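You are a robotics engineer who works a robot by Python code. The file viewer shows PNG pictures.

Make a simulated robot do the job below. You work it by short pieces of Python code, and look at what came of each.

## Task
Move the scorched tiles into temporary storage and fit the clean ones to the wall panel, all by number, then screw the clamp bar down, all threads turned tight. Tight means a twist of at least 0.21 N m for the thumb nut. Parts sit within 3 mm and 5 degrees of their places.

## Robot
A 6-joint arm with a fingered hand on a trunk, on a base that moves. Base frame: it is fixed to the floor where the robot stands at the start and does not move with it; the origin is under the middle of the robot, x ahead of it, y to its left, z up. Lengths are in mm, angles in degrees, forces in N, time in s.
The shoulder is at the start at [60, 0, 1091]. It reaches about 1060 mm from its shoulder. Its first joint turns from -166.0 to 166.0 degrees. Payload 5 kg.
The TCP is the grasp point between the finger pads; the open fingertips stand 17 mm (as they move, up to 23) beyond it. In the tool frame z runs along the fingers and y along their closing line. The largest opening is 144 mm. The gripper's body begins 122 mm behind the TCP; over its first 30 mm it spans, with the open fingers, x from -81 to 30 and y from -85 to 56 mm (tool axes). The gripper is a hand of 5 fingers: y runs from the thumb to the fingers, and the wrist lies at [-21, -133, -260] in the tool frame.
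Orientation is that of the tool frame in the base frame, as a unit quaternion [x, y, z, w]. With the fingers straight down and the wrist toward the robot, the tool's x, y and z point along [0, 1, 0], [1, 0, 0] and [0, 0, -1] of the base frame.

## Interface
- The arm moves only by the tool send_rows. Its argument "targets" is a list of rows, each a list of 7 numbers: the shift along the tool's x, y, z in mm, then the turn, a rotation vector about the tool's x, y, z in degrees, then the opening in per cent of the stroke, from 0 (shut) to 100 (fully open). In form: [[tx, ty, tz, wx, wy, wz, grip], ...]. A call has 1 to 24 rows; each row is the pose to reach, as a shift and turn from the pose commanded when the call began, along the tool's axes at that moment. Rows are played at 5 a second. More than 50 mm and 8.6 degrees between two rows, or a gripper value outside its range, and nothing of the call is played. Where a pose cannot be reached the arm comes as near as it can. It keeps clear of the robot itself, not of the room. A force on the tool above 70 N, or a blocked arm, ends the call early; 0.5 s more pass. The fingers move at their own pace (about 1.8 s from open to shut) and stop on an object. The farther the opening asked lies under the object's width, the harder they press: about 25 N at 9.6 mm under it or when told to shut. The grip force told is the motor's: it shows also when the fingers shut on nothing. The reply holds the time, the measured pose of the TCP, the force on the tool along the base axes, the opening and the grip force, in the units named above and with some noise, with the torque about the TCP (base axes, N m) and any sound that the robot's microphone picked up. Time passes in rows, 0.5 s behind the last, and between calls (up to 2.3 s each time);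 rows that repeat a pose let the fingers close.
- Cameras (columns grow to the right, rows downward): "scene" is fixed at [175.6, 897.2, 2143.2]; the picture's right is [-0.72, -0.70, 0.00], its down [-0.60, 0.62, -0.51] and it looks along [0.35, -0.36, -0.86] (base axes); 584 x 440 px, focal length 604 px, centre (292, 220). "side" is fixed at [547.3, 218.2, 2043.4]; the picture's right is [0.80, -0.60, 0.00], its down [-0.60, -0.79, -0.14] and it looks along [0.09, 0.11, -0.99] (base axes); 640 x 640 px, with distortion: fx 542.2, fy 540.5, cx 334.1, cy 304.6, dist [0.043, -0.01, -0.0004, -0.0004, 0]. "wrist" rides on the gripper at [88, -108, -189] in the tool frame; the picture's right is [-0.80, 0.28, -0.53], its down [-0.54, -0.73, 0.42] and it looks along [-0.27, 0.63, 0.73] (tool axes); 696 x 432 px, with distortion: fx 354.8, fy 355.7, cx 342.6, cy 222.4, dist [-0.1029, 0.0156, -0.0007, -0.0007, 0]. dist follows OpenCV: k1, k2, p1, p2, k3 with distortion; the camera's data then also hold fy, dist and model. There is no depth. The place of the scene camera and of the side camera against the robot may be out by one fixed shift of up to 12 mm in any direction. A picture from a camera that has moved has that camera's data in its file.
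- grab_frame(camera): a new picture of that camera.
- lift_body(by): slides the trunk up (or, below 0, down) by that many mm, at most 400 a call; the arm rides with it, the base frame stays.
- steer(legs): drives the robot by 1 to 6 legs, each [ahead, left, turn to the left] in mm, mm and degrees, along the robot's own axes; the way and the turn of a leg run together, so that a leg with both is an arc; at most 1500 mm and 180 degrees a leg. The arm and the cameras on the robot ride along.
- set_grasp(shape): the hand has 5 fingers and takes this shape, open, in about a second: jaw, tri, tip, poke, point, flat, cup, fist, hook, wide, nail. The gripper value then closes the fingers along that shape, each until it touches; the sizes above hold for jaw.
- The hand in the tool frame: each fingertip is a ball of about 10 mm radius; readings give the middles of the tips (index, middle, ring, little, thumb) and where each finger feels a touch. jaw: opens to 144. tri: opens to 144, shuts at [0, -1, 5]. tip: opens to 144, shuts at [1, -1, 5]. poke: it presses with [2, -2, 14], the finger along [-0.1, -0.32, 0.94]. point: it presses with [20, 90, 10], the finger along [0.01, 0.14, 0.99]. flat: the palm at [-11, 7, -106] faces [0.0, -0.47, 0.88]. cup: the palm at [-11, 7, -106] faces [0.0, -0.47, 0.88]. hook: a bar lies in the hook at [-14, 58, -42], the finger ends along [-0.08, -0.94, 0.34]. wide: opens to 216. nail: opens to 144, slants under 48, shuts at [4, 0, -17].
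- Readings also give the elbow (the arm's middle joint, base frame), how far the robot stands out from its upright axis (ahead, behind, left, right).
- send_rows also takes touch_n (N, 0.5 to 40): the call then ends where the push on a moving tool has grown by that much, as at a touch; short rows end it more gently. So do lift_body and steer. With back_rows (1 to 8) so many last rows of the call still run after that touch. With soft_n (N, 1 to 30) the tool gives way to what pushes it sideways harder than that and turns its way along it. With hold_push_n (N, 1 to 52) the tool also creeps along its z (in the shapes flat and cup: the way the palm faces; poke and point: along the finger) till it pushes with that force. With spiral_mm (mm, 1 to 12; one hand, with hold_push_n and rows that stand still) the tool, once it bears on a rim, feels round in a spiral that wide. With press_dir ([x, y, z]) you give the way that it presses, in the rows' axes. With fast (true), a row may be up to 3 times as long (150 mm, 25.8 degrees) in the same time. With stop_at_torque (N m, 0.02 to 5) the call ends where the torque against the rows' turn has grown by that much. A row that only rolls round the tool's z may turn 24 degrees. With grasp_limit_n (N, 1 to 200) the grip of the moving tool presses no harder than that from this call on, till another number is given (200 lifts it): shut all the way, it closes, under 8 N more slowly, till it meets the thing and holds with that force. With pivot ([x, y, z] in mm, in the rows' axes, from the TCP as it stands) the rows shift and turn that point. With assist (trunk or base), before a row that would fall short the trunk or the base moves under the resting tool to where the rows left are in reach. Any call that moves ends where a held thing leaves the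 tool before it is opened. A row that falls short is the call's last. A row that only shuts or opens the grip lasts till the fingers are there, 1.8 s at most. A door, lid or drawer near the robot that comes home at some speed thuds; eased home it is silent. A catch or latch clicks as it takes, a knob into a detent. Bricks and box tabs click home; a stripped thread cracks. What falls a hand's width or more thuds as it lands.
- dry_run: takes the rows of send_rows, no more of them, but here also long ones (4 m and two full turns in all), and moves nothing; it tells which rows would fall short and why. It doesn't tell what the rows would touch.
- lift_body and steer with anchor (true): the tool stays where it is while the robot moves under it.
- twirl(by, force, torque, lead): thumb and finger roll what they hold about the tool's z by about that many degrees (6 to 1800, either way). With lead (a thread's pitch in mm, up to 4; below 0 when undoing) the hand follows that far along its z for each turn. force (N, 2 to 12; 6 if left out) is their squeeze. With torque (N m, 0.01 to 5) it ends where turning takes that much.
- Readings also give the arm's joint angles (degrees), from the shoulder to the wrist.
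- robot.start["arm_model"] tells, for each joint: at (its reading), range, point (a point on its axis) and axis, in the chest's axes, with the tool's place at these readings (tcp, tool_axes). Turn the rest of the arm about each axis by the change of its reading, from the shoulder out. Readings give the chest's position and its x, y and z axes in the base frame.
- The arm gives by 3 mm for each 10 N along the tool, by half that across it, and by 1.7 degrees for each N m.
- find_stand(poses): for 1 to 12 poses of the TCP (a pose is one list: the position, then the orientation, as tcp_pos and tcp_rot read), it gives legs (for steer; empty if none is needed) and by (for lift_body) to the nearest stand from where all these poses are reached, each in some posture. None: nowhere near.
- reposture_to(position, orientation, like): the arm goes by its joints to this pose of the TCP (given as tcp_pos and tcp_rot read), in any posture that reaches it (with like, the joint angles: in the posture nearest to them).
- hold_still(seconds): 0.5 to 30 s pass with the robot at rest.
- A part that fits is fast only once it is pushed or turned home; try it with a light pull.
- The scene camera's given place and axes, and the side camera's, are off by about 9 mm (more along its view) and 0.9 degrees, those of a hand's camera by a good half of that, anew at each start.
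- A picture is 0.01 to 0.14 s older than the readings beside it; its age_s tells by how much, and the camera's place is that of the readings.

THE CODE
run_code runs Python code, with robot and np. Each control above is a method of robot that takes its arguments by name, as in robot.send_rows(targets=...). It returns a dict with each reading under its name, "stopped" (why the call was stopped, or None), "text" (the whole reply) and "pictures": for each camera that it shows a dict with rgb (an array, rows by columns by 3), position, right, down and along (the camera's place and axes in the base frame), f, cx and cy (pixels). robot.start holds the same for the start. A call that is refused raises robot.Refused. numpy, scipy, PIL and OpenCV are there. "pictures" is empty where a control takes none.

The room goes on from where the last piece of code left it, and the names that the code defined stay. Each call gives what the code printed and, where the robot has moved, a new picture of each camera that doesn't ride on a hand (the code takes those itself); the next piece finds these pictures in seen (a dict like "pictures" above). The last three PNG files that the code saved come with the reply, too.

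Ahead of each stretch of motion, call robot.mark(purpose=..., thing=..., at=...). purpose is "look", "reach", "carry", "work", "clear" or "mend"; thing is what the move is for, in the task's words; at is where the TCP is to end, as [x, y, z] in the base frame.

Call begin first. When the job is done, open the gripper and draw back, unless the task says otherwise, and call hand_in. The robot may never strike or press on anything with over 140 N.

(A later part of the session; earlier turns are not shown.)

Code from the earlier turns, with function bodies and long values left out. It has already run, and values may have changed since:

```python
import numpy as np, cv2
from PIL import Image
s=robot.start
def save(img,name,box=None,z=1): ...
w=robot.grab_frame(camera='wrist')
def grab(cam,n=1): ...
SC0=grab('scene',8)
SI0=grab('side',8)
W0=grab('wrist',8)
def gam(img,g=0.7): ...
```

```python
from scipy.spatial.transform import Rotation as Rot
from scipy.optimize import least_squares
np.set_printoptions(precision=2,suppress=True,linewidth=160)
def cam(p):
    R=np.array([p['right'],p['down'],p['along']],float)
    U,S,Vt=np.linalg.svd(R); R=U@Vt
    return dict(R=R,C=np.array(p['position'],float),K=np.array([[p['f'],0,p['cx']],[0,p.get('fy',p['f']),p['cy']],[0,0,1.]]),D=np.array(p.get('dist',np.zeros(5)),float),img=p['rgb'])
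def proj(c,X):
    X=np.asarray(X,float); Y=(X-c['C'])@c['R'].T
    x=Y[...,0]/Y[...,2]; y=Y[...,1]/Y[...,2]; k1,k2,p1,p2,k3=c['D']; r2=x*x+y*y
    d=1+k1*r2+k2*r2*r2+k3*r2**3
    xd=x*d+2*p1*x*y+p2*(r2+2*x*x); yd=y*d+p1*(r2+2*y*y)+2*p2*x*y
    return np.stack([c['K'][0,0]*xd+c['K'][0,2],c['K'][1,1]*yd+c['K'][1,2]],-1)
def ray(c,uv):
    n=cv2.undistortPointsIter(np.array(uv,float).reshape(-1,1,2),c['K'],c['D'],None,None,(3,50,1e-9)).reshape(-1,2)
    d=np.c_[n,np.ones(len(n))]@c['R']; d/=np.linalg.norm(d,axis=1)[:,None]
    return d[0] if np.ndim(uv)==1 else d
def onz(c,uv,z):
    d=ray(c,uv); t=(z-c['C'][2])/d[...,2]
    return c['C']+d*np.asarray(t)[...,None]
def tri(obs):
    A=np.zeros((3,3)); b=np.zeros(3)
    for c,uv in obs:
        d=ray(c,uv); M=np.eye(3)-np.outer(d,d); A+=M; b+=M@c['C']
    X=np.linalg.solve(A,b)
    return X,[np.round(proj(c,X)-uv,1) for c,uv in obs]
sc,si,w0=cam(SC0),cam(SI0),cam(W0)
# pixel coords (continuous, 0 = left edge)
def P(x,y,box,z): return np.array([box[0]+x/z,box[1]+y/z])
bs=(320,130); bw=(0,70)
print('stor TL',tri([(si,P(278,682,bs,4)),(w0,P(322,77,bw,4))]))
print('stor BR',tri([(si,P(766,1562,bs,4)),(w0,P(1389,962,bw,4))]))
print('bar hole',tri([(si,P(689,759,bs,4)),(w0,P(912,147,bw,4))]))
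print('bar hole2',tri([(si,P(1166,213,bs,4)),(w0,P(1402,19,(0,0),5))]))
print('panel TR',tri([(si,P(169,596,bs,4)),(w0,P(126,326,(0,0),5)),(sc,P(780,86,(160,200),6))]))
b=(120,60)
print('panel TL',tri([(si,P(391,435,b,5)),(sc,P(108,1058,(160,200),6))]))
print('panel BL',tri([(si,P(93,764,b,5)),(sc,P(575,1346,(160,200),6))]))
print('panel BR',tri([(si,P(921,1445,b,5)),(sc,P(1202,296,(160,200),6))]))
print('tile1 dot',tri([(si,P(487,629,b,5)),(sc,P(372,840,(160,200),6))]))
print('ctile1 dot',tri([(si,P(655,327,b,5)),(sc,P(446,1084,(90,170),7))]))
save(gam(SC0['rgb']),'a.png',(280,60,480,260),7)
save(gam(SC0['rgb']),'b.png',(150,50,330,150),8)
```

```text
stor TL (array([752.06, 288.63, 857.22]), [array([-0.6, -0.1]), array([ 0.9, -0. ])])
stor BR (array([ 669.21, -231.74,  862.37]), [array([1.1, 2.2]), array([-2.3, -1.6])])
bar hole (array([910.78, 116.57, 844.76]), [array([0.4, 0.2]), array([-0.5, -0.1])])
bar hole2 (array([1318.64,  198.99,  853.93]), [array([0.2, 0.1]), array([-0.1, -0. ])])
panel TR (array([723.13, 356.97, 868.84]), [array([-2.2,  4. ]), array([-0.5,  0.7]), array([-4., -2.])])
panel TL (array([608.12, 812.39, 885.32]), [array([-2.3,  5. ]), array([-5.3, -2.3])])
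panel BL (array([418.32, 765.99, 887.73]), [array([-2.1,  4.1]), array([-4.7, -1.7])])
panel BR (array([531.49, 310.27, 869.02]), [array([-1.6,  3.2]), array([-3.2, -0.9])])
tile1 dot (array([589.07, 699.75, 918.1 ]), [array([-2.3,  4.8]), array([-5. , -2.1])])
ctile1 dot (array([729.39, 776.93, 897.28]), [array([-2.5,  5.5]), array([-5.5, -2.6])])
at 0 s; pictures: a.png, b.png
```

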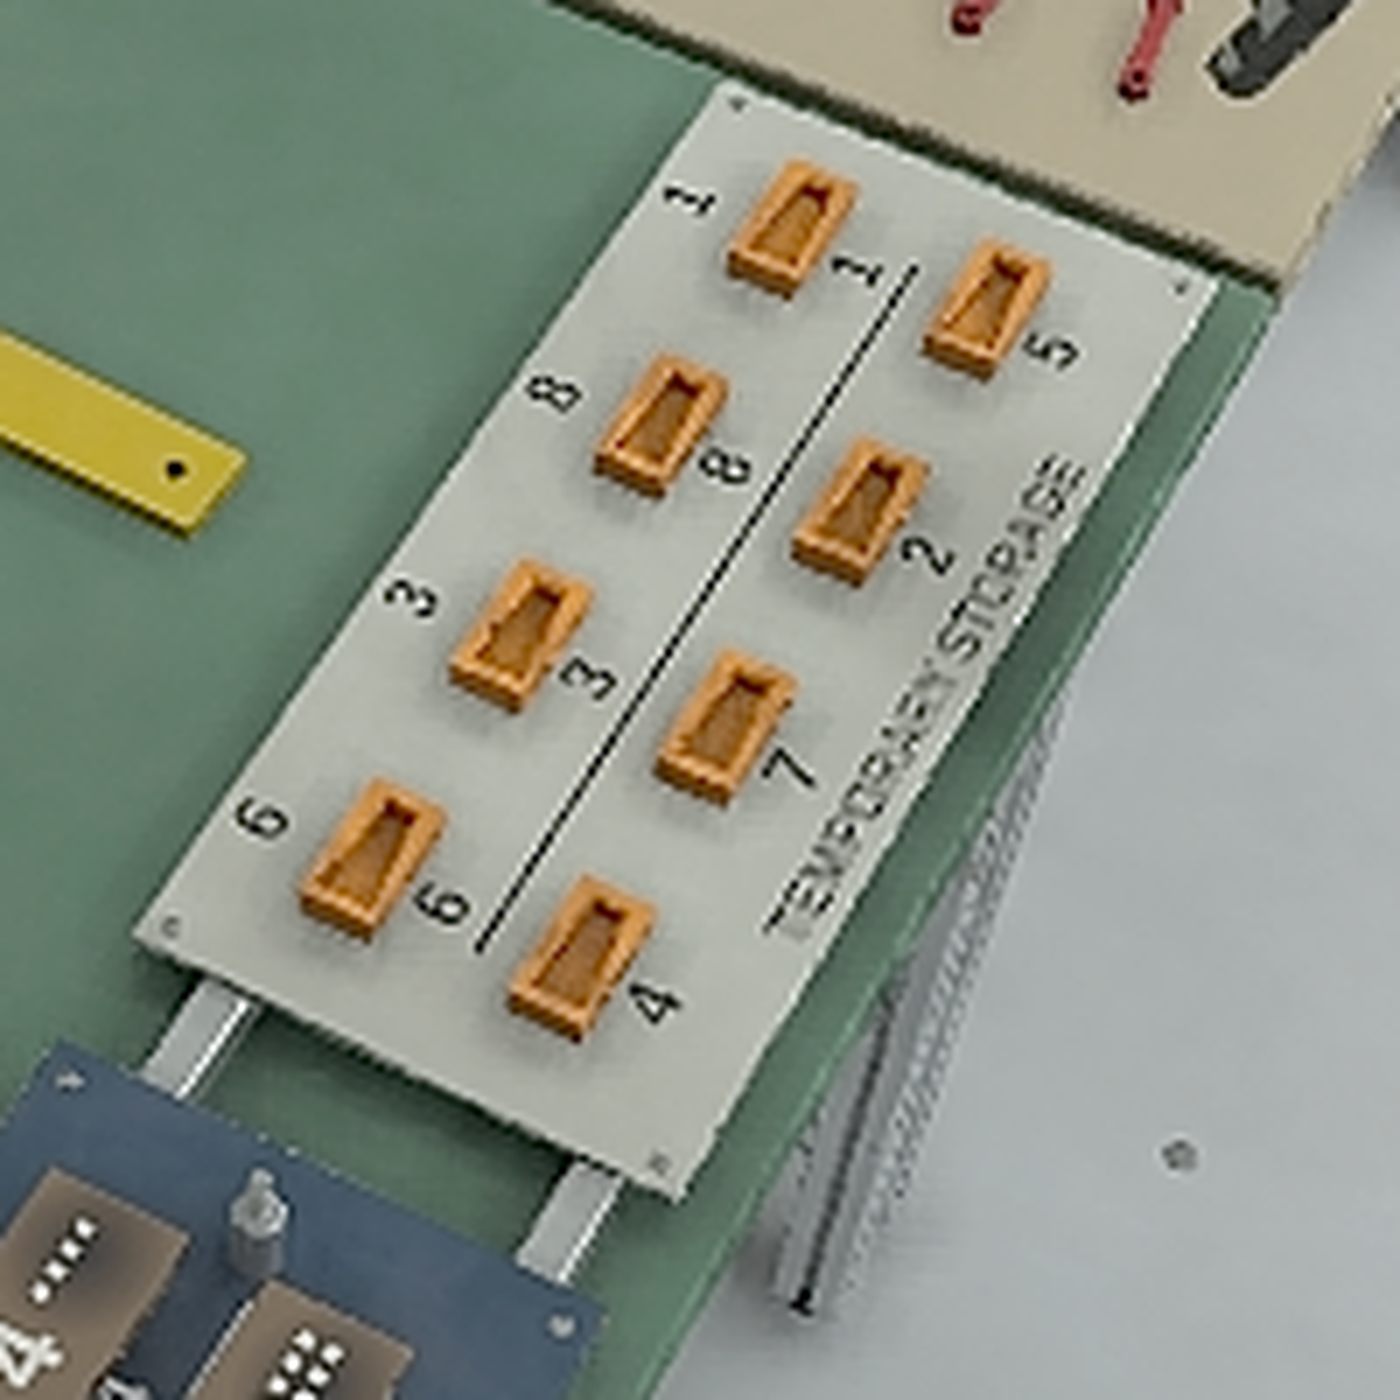

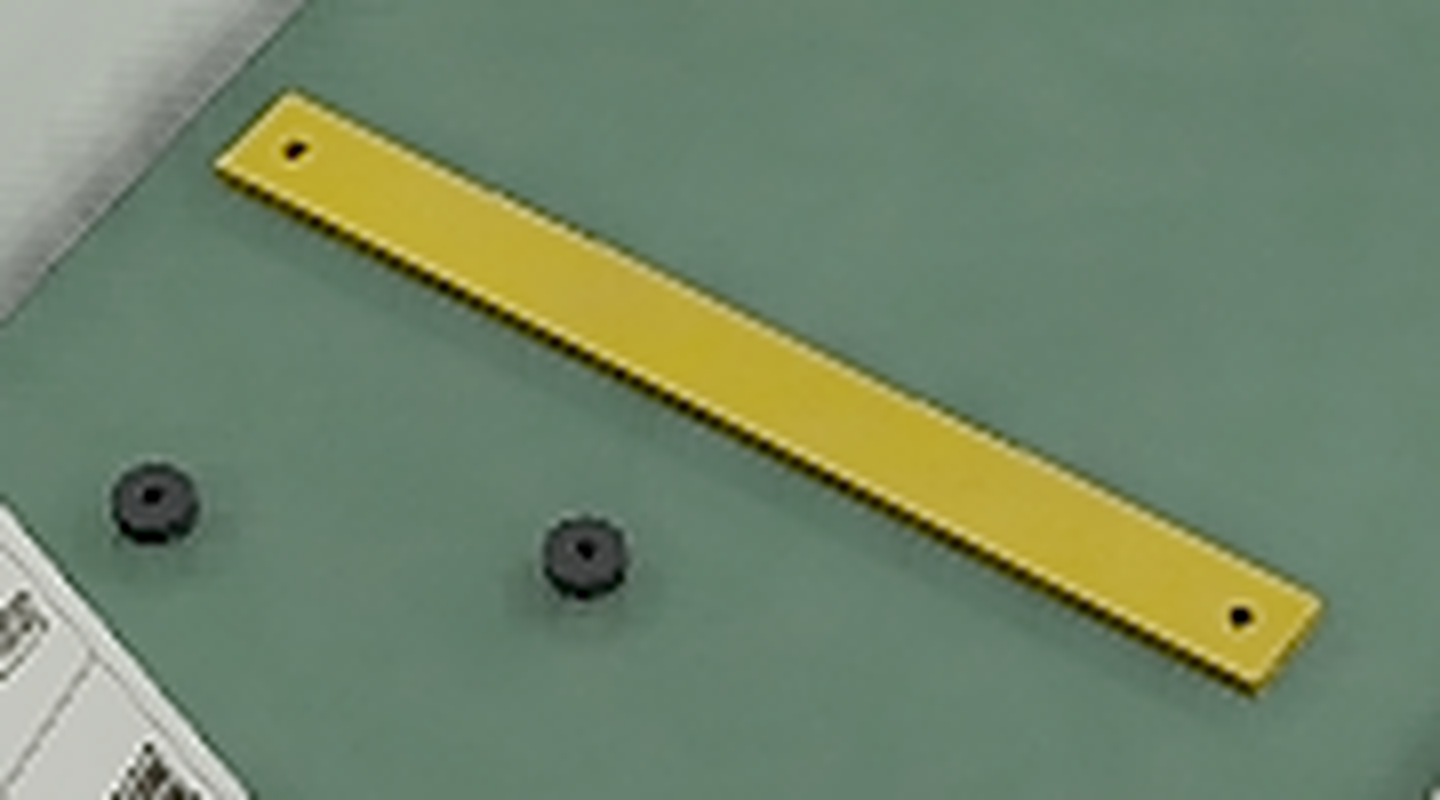

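```python
def blob(c,uv,sign,r=2.2,rb=3.6,it=3):
    g=c['img'].astype(float).mean(2); uv=np.array(uv,float)
    for _ in range(it):
        x0,y0=int(uv[0])-8,int(uv[1])-8
        yy,xx=np.mgrid[max(y0,0):min(y0+17,g.shape[0]),max(x0,0):min(x0+17,g.shape[1])]
        v=g[yy,xx]; d=np.hypot(xx+.5-uv[0],yy+.5-uv[1])
        bg=np.median(v[(d>r)&(d<rb)]); w=np.clip(sign*(v-bg),0,None)*np.clip(r+.5-d,0,1)
        w=np.clip(w-0.15*w.max(),0,None)
        uv=np.array([(w*(xx+.5)).sum(),(w*(yy+.5)).sum()])/w.sum()
    return uv
A=(160,200,6);B=(90,170,7);C_=(280,60,7);D_=(150,50,8);E=(120,60,5);F=(320,130,4);G=(0,70,4);H=(0,0,5)
def p(x,y,b): return np.array([b[0]+x/b[2],b[1]+y/b[2]])
OB={ # name:(group,{cam:uv})
'pTL':('plate',dict(si=p(391,435,E),sc=p(108,1058,A))),
'pBL':('plate',dict(si=p(93,764,E),sc=p(575,1346,A))),
'pBR':('plate',dict(si=p(921,1445,E),sc=p(1202,296,A))),
'pTR':('plate',dict(si=p(1212,1094,E),sc=p(780,86,A),w0=p(126,326,H))),
'sTL':('plate',dict(si=p(278,682,F),sc=p(170,927,C_),w0=p(322,77,G))),
'sBL':('plate',dict(si=p(45,966,F),sc=p(659,1163,C_),w0=p(2,521,G))),
'sBR':('plate',dict(si=p(766,1562,F),sc=p(1181,286,C_),w0=p(1389,962,G))),
'sTR':('plate',dict(si=p(995,1255,F),sc=p(737,104,C_))),
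'lineL':('pl0',dict(si=p(228,880,F),sc=p(478,952,C_),w0=p(316,334,G))),
'lineR':('pl0',dict(si=p(808,1352,F),sc=p(916,266,C_),w0=p(1317,714,G))),
'cBL':('cplate',dict(si=p(471,378,E),sc=p(502,1388,B))),
'cBR':('cplate',dict(si=p(1276,1024,E),sc=p(1286,283,B),w0=p(226,283,H))),
'cTR':('cplate',dict(si=p(1510,743,E),w0=p(492,11,H))),
'bar1':('bar',dict(si=blob(si,p(689,759,F),-1),sc=blob(sc,p(1240,616,D_),-1),w0=blob(w0,p(1140,533,H),-1,3,5))),
'bar2':('bar',dict(si=blob(si,p(1166,213,F),-1),sc=blob(sc,p(294,150,D_),-1),w0=blob(w0,p(1402,19,H),-1))),
'nut1':('nut',dict(si=blob(si,p(789,363,F),-1),sc=blob(sc,p(586,549,D_),-1,1.7,3),w0=blob(w0,p(1073,92,H),-1))),
'nut2':('nut',dict(si=blob(si,p(867,108,F),-1),sc=blob(sc,p(153,495,D_),-1,1.7,3))),
}
for n,a,b in [('t1',(487,629),(372,840)),('t2a',(647,760),(507,638)),('t2b',(666,774),(521,616)),('t3a',(810,890),(637,448)),('t3c',(846,918),(662,408)),('t4a',(974,1022),(757,267)),('t4d',(1027,1065),(795,213)),('t5d',(406,820),(617,890)),('t6d',(570,951),(744,685)),('t7d',(733,1085),(868,490)),('t5e',(341,795),(597,971))]:
    OB[n]=('tile',dict(si=blob(si,p(*a,E),1,1.8,3),sc=blob(sc,p(*b,A),1,1.8,3)))
for n,a,b in [('c1',(655,327),(446,1084)),('c2a',(985,349),(456,676)),('c2b',(1003,361),(473,653)),('c3a',(1068,655),(866,519)),('c3c',(1103,682),(897,477)),('c4a',(1403,675),(854,162)),('c4d',(1455,716),(899,106)),('c5d',(1243,550),(709,348)),('c7d',(828,225),(289,888)),('c6d',(1331,862),(1099,205))]:
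    OB[n]=('ctile',dict(si=blob(si,p(*a,E),-1,1.8,3),sc=blob(sc,p(*b,B),-1,1.8,3)))
OB['c6d'][1]['w0']=blob(w0,p(253,42,H),-1)
def adj(c,x):
    d=dict(c); d['R']=c['R']@Rot.from_rotvec(np.radians(x[3:6])).as_matrix().T; d['C']=c['C']+x[:3]; return d
CAM0=dict(sc=sc,si=si,w0=w0)
names=list(OB); groups=sorted({v[0] for v in OB.values()})
X0=np.array([tri([(CAM0[k],uv) for k,uv in OB[n][1].items()])[0] for n in names])
def unpack(x):
    cs={k:adj(CAM0[k],x[6*i:6*i+6]) for i,k in enumerate(CAM0)}
    z=dict(zip(groups,x[18:18+len(groups)])); xy=x[18+len(groups):].reshape(-1,2)
    return cs,z,{n:np.r_[xy[i],z[OB[n][0]]] for i,n in enumerate(names)}
def res(x):
    cs,z,X=unpack(x); r=[]
    for n in names:
        for k,uv in OB[n][1].items(): r+=list((proj(cs[k],X[n])-uv)/0.25)
    r+=list(x[:3]/10)+list(x[3:6]/.6)+list(x[6:9]/10)+list(x[9:12]/.6)+list(x[12:15]/3.5)+list(x[15:18]/.35)
    return np.array(r)
x0=np.r_[np.zeros(18),[np.mean([X0[i,2] for i,n in enumerate(names) if OB[n][0]==g]) for g in groups],X0[:,:2].ravel()]
o=least_squares(res,x0,loss='soft_l1'); cs,Z,X=unpack(o.x)
print(o.x[:18].reshape(3,6),Z,np.sqrt(np.mean(res(o.x)**2)))
for n in names: print(n,X[n],{k:np.round(proj(cs[k],X[n])-uv,1) for k,uv in OB[n][1].items()})
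```

```text
[[-11.27   2.22   5.19  -0.41  -0.66  -0.15]
 [ -8.25  -5.25 -15.15  -0.36   0.19   0.18]
 [  1.94   0.3    0.46  -0.02   0.31  -0.18]] {'bar': np.float64(865.965169099286), 'cplate': np.float64(862.1120165213047), 'ctile': np.float64(895.7396103513406), 'nut': np.float64(872.1645292675253), 'pl0': np.float64(882.7107031415597), 'plate': np.float64(881.9150731008217), 'tile': np.float64(915.4432519601892)} 0.4372615910000641
pTL [604.16 798.71 881.92] {'si': array([ 0. , -0.1]), 'sc': array([0.1, 0. ])}
pBL [414.77 752.5  881.92] {'si': array([ 0. , -0.1]), 'sc': array([ 0.1, -0. ])}
pBR [526.33 298.96 881.92] {'si': array([0.1, 0. ]), 'sc': array([-0. ,  0.1])}
pTR [715.48 345.78 881.92] {'si': array([-0.1,  0.1]), 'sc': array([-0.4,  0.1]), 'w0': array([0.1, 0.1])}
sTL [733.51 273.48 881.92] {'si': array([-0. ,  0.1]), 'sc': array([0.2, 0.2]), 'w0': array([ 0.1, -0.3])}
sBL [544.91 226.29 881.92] {'si': array([ 0.7, -0. ]), 'sc': array([-0.1, -0.3]), 'w0': array([-0.2,  0.1])}
sBR [ 656.4  -226.91  881.92] {'si': array([ 0.1, -0.1]), 'sc': array([ 0. , -0.1]), 'w0': array([-0.1,  0.1])}
sTR [ 845.55 -180.46  881.92] {'si': array([ 0.1, -0. ]), 'sc': array([0.1, 0.1])}
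lineL [647.29 205.67 882.71] {'si': array([-0.3,  0.1]), 'sc': array([-0.2,  0.1]), 'w0': array([ 0.1, -0. ])}
lineR [ 737.9  -160.99  882.71] {'si': array([-0.1,  0.1]), 'sc': array([-0. ,  0.1]), 'w0': array([ 0.1, -0.1])}
cBL [649.78 809.95 862.11] {'si': array([-0. , -0.2]), 'sc': array([ 0.2, -0. ])}
cBR [760.53 356.37 862.11] {'si': array([ 0.1, -0.1]), 'sc': array([0.1, 0.1]), 'w0': array([-0.,  0.])}
cTR [920.61 395.46 862.11] {'si': array([ 0., -0.]), 'w0': array([-0.,  0.])}
bar1 [887.34 108.61 865.97] {'si': array([0.1, 0. ]), 'sc': array([-0., -0.]), 'w0': array([-0.1,  0. ])}
bar2 [1287.1   189.05  865.97] {'si': array([ 0.1, -0. ]), 'sc': array([ 0.1, -0.1]), 'w0': array([-0.2,  0. ])}
nut1 [1066.18  246.94  872.16] {'si': array([-0.1, -0. ]), 'sc': array([-0. ,  0.1]), 'w0': array([0.1, 0. ])}
nut2 [1192.27  334.34  872.16] {'si': array([-0.1, -0. ]), 'sc': array([ 0. , -0.1])}
t1 [585.01 685.97 915.44] {'si': array([0.1, 0.1]), 'sc': array([-0.1,  0.1])}
t2a [606.31 599.29 915.44] {'si': array([0., 0.]), 'sc': array([-0.,  0.])}
t2b [608.81 590.03 915.44] {'si': array([-0.,  0.]), 'sc': array([-0., -0.])}
t3a [627.67 512.25 915.44] {'si': array([-0.1, -0. ]), 'sc': array([ 0. , -0.1])}
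t3c [632.65 494.1  915.44] {'si': array([0., 0.]), 'sc': array([-0.,  0.])}
t4a [649.34 425.66 915.44] {'si': array([-0., -0.]), 'sc': array([ 0., -0.])}
t4d [656.1  397.87 915.44] {'si': array([-0. , -0.1]), 'sc': array([ 0.1, -0. ])}
t5d [509.78 638.36 915.44] {'si': array([-0.,  0.]), 'sc': array([-0., -0.])}
t6d [531.3  551.58 915.44] {'si': array([ 0., -0.]), 'sc': array([0.1, 0. ])}
t7d [552.58 464.69 915.44] {'si': array([-0., -0.]), 'sc': array([ 0., -0.])}
t5e [493.36 663.43 915.44] {'si': array([0., 0.]), 'sc': array([-0.,  0.])}
c1 [724.66 763.14 895.74] {'si': array([0.1, 0. ]), 'sc': array([-0. ,  0.1])}
c2a [834.99 669.55 895.74] {'si': array([0. , 0.1]), 'sc': array([-0.1,  0.1])}
c2b [837.14 660.26 895.74] {'si': array([-0. ,  0.1]), 'sc': array([-0.1, -0. ])}
c3a [780.74 535.66 895.74] {'si': array([0. , 0.1]), 'sc': array([-0.1,  0. ])}
c3c [785.67 517.41 895.74] {'si': array([-0.1, -0. ]), 'sc': array([ 0. , -0.1])}
c4a [891.09 441.91 895.74] {'si': array([-0.1, -0.1]), 'sc': array([ 0.1, -0.1])}
c4d [897.89 414.26 895.74] {'si': array([ 0., -0.]), 'sc': array([0., 0.])}
c5d [869.73 528.26 895.74] {'si': array([-0.,  0.]), 'sc': array([-0. , -0.1])}
c7d [813.54 756.08 895.74] {'si': array([-0.1,  0. ]), 'sc': array([-0. , -0.1])}
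c6d [815.61 393.97 895.74] {'si': array([0. , 0.1]), 'sc': array([-0.,  0.]), 'w0': array([ 0., -0.])}
at 0 s; pictures: none, as the robot has not moved
```

```python
def ang(a,b): d=X[a]-X[b]; return np.degrees(np.arctan2(-d[0],d[1])),np.linalg.norm(d)
for a,b in [('pTL','sTR'),('pBL','sBR'),('pTL','pTR'),('sTL','sTR'),('cBL','cBR'),('t1','t4a'),('c7d','c4d'),('bar1','bar2')]: print(a,b,ang(a,b))
TH=13.83
def Rz(a): return Rot.from_euler('z',a,degrees=True).as_matrix()
O=np.r_[np.mean([X[n][:2] for n in('pTL','pTR','pBL','pBR')],0),0]
def toR(x): return (np.asarray(x,float)-O)@Rz(TH)
def toB(r): return np.asarray(r,float)@Rz(TH).T+O
print(O)
for n in names: print(n,toR(X[n]))
def rect(c,z,u0,u1,v0,v1,s=4,grid=10,g=0.7,img=None,tb=None):
    # picture: right = -v, up = +u
    vs=v1-(np.arange(int((v1-v0)*s))+.5)/s; us=u1-(np.arange(int((u1-u0)*s))+.5)/s
    V,U=np.meshgrid(vs,us); Pp=(tb or toB)(np.stack([U,V,np.full_like(U,z)],-1))
    m=(proj(c,Pp)-.5).astype(np.float32)
    im=cv2.remap(c['img'] if img is None else img,m[...,0],m[...,1],cv2.INTER_CUBIC)
    im=gam(im,g).copy()
    if grid:
        for v in np.arange(np.ceil(v0/grid)*grid,v1,grid):
            x=int((v1-v)*s); L=14 if v%(5*grid)==0 else 6
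            cv2.line(im,(x,0),(x,L),(255,0,0),1)
            if L>6: cv2.putText(im,str(int(v)),(x-12,28),0,.45,(255,0,0),1)
        for u in np.arange(np.ceil(u0/grid)*grid,u1,grid):
            y=int((u1-u)*s); L=14 if u%(5*grid)==0 else 6
            cv2.line(im,(0,y),(L,y),(255,0,0),1)
            if L>6: cv2.putText(im,str(int(u)),(16,y+4),0,.45,(255,0,0),1)
    return im
save(np.vstack([rect(cs['si'],915.4,-90,110,-230,230,3.5),rect(cs['sc'],915.4,-90,110,-230,230,3.5)]),'a.png')
save(np.vstack([rect(cs['si'],895.7,130,330,-250,250,3.2),rect(cs['sc'],895.7,130,330,-250,250,3.2)]),'b.png')
save(np.vstack([rect(cs[k],894,-50,90,-760,-320,3.5) for k in cs]),'c.png')
```

```text
pTL sTR (np.float64(13.848507605424718), np.float64(1008.4844998592556))
pBL sBR (np.float64(13.858814924927735), np.float64(1008.7706198400203))
pTL pTR (np.float64(13.808863821118276), np.float64(466.40408215998394))
sTL sTR (np.float64(13.863488016684606), np.float64(467.5668971964385))
cBL cBR (np.float64(13.721399768299547), np.float64(466.90986273172797))
t1 t4a (np.float64(13.882080535778972), np.float64(268.14104185083784))
c7d c4d (np.float64(13.861266574527502), np.float64(352.07547521825865))
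bar1 bar2 (np.float64(101.37785213110502), np.float64(407.7739774362214))
[565.19 548.99   0.  ]
pTL [ 97.54 233.16 881.92]
pBL [-97.41 233.57 881.92]
pBR [ -97.49 -233.49  881.92]
pTR [  97.37 -233.24  881.92]
sTL [  97.59 -307.75  881.92]
sBL [ -96.83 -308.5   881.92]
sBR [ -96.9  -775.2   881.92]
sTR [  97.86 -775.32  881.92]
lineL [  -2.34 -352.99  882.71]
lineR [  -2.01 -730.68  882.71]
cBL [144.52 233.18 862.11]
cBR [ 143.64 -233.73  862.11]
cTR [ 308.42 -234.03  862.11]
bar1 [ 207.55 -504.62  865.97]
bar2 [ 614.95 -522.07  865.97]
nut1 [ 414.27 -413.05  872.16]
nut2 [ 557.59 -358.33  872.16]
t1 [ 52.   128.28 915.44]
t2a [ 51.96  39.01 915.44]
t2b [ 52.17  29.42 915.44]
t3a [ 51.89 -50.61 915.44]
t3c [ 52.39 -69.42 915.44]
t4a [  52.24 -139.86  915.44]
t4d [  52.16 -168.47  915.44]
t5d [-32.43 100.02 915.44]
t6d [-32.28  10.61 915.44]
t7d [-32.39 -78.84 915.44]
t5e [-42.39 128.29 915.44]
c1 [206.04 169.82 895.74]
c2a [290.8   52.58 895.74]
c2b [290.67  43.04 895.74]
c3a [206.12 -64.46 895.74]
c3c [206.54 -83.36 895.74]
c4a [ 290.86 -181.88  895.74]
c4d [ 290.85 -210.35  895.74]
c5d [290.76 -92.92 895.74]
c7d [290.66 141.72 895.74]
c6d [ 206.11 -210.38  895.74]
at 0 s; pictures: a.png, b.png, c.png
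```

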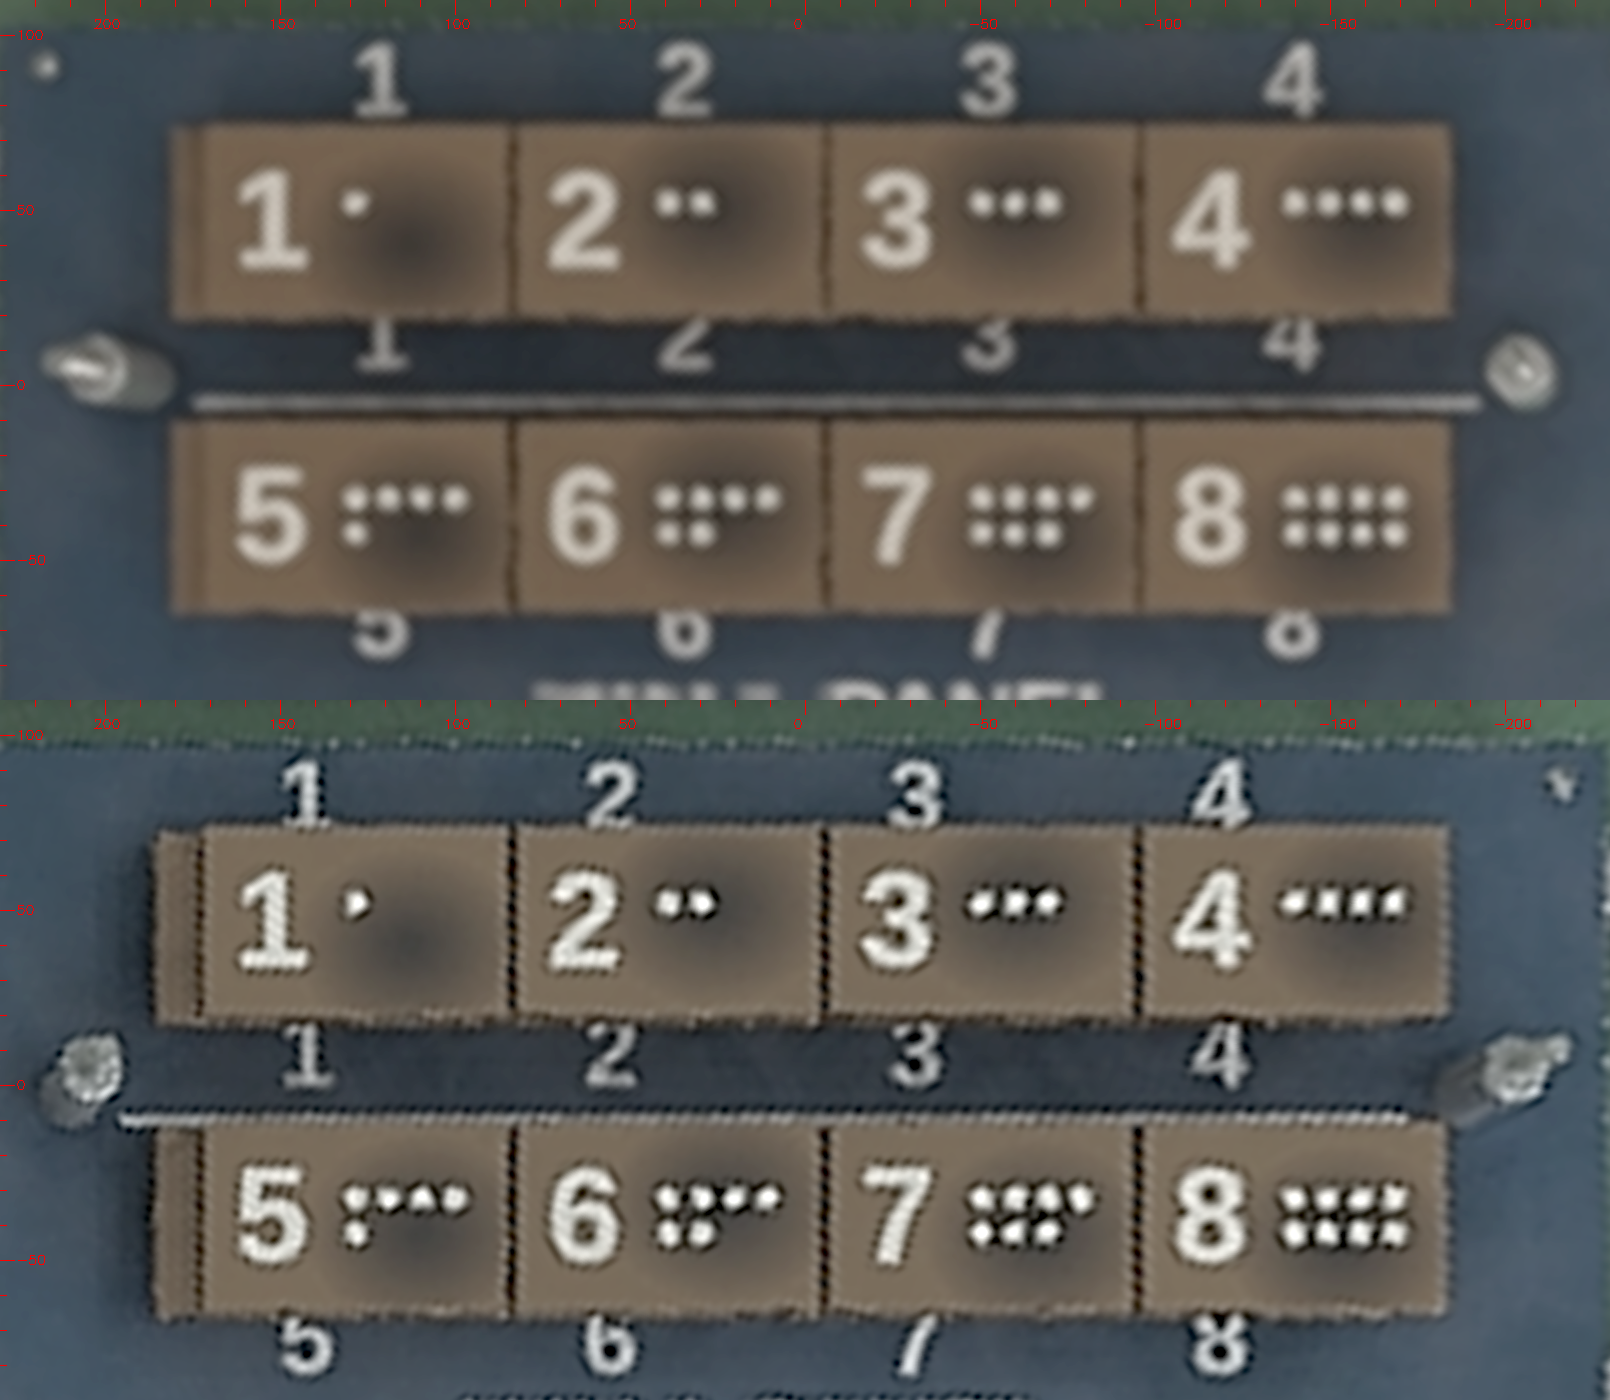

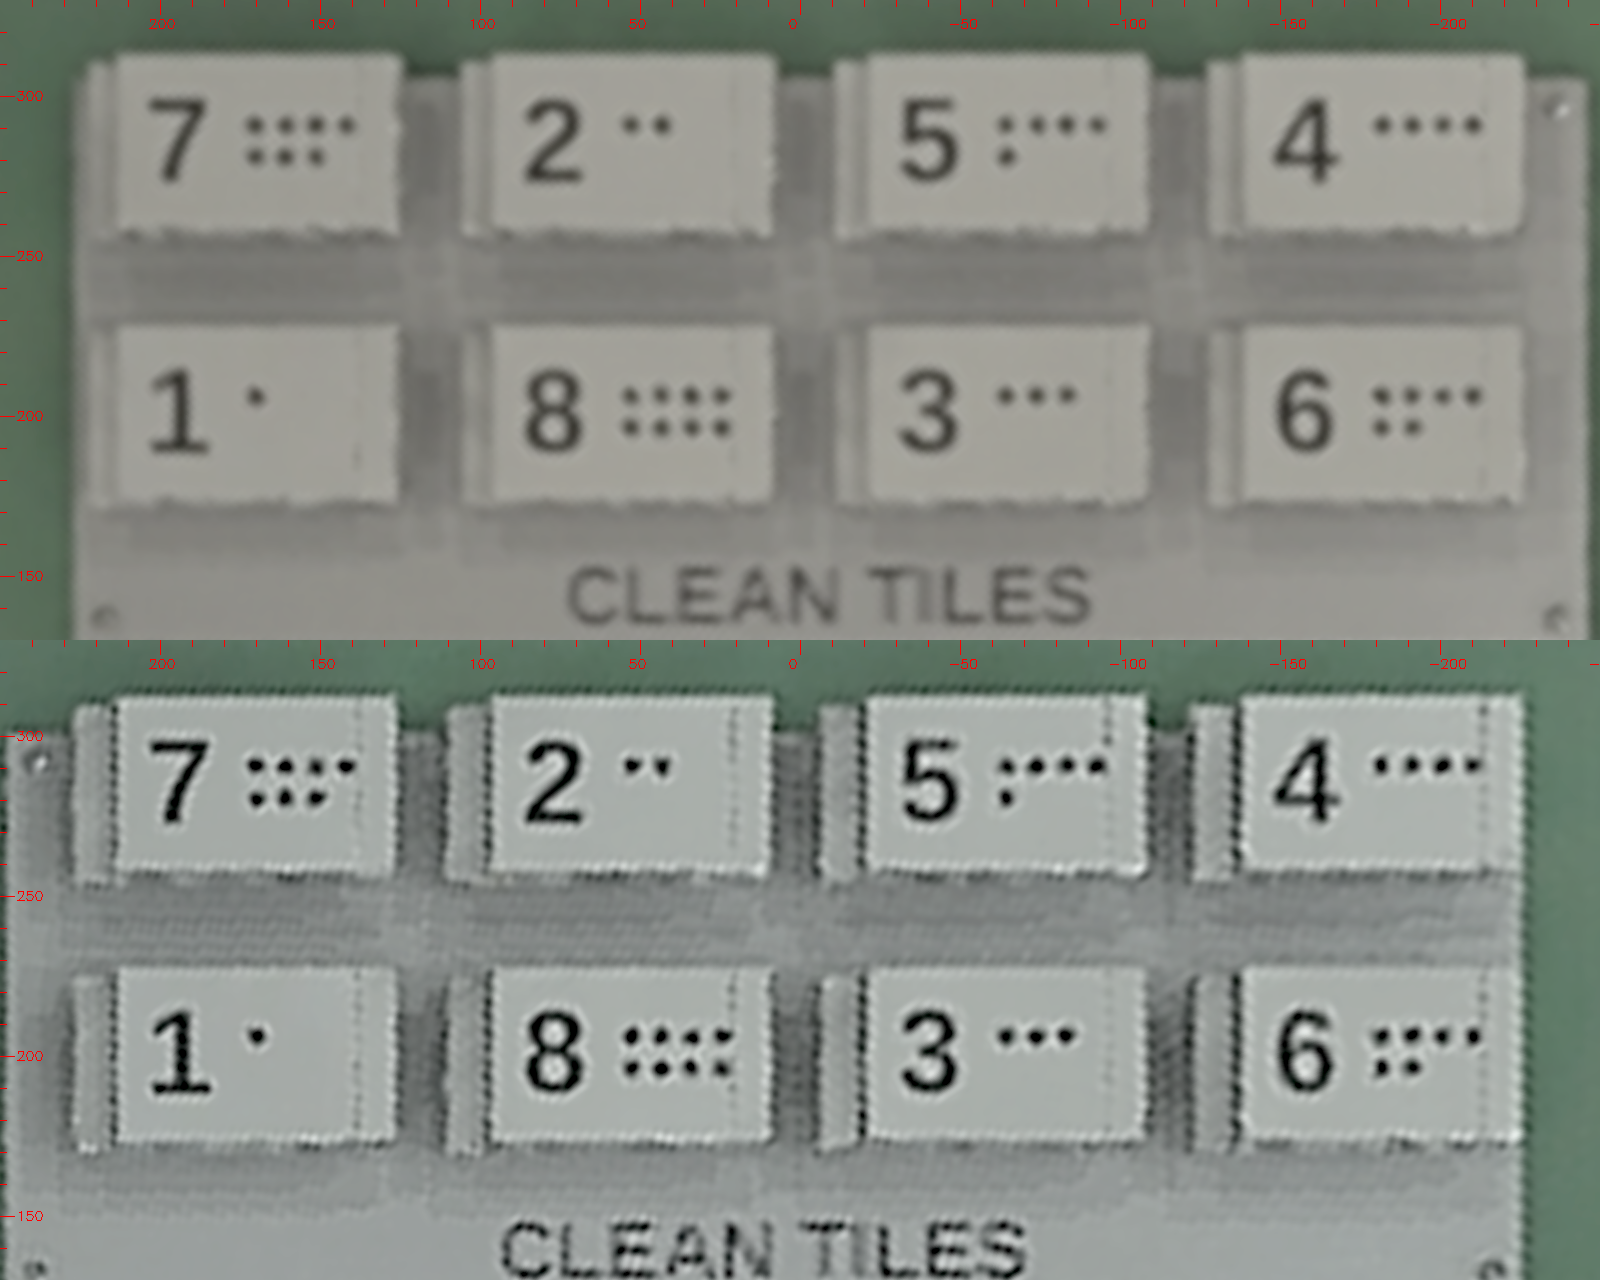

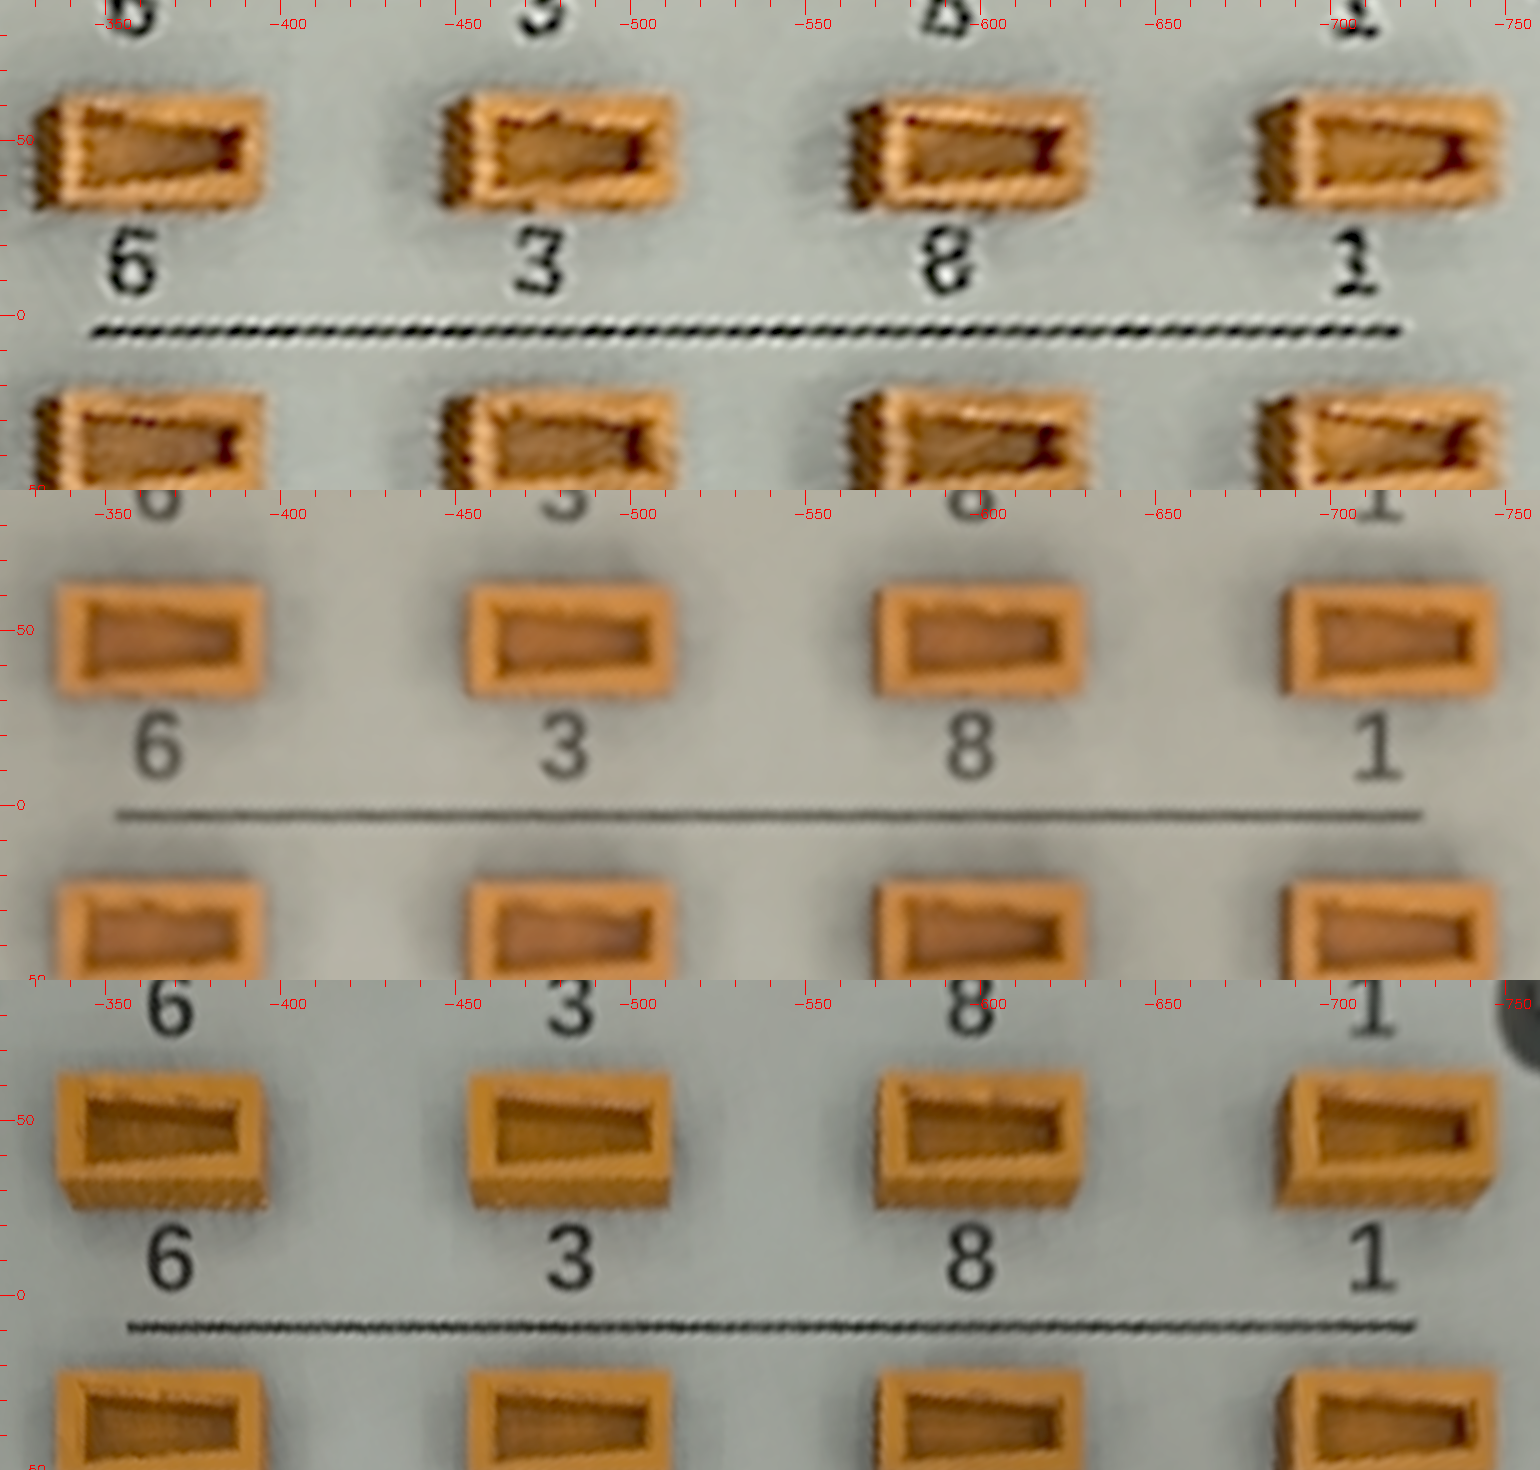

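```python
save(np.vstack([rect(cs['si'],857,-300,700,-1000,400,0.9,grid=20),rect(cs['sc'],857,-300,700,-1000,400,0.9,grid=20)]),'a.png')
save(np.vstack([rect(cs[k],0,-500,300,-1200,400,0.75,grid=20) for k in cs]),'b.png')
print(toR([0,0,0]))
save(gam(SC0['rgb']),'c.png',None,2.5)
```

```text
[-680.03 -397.97    0.  ]
at 0 s; pictures: a.png, b.png, c.png
```

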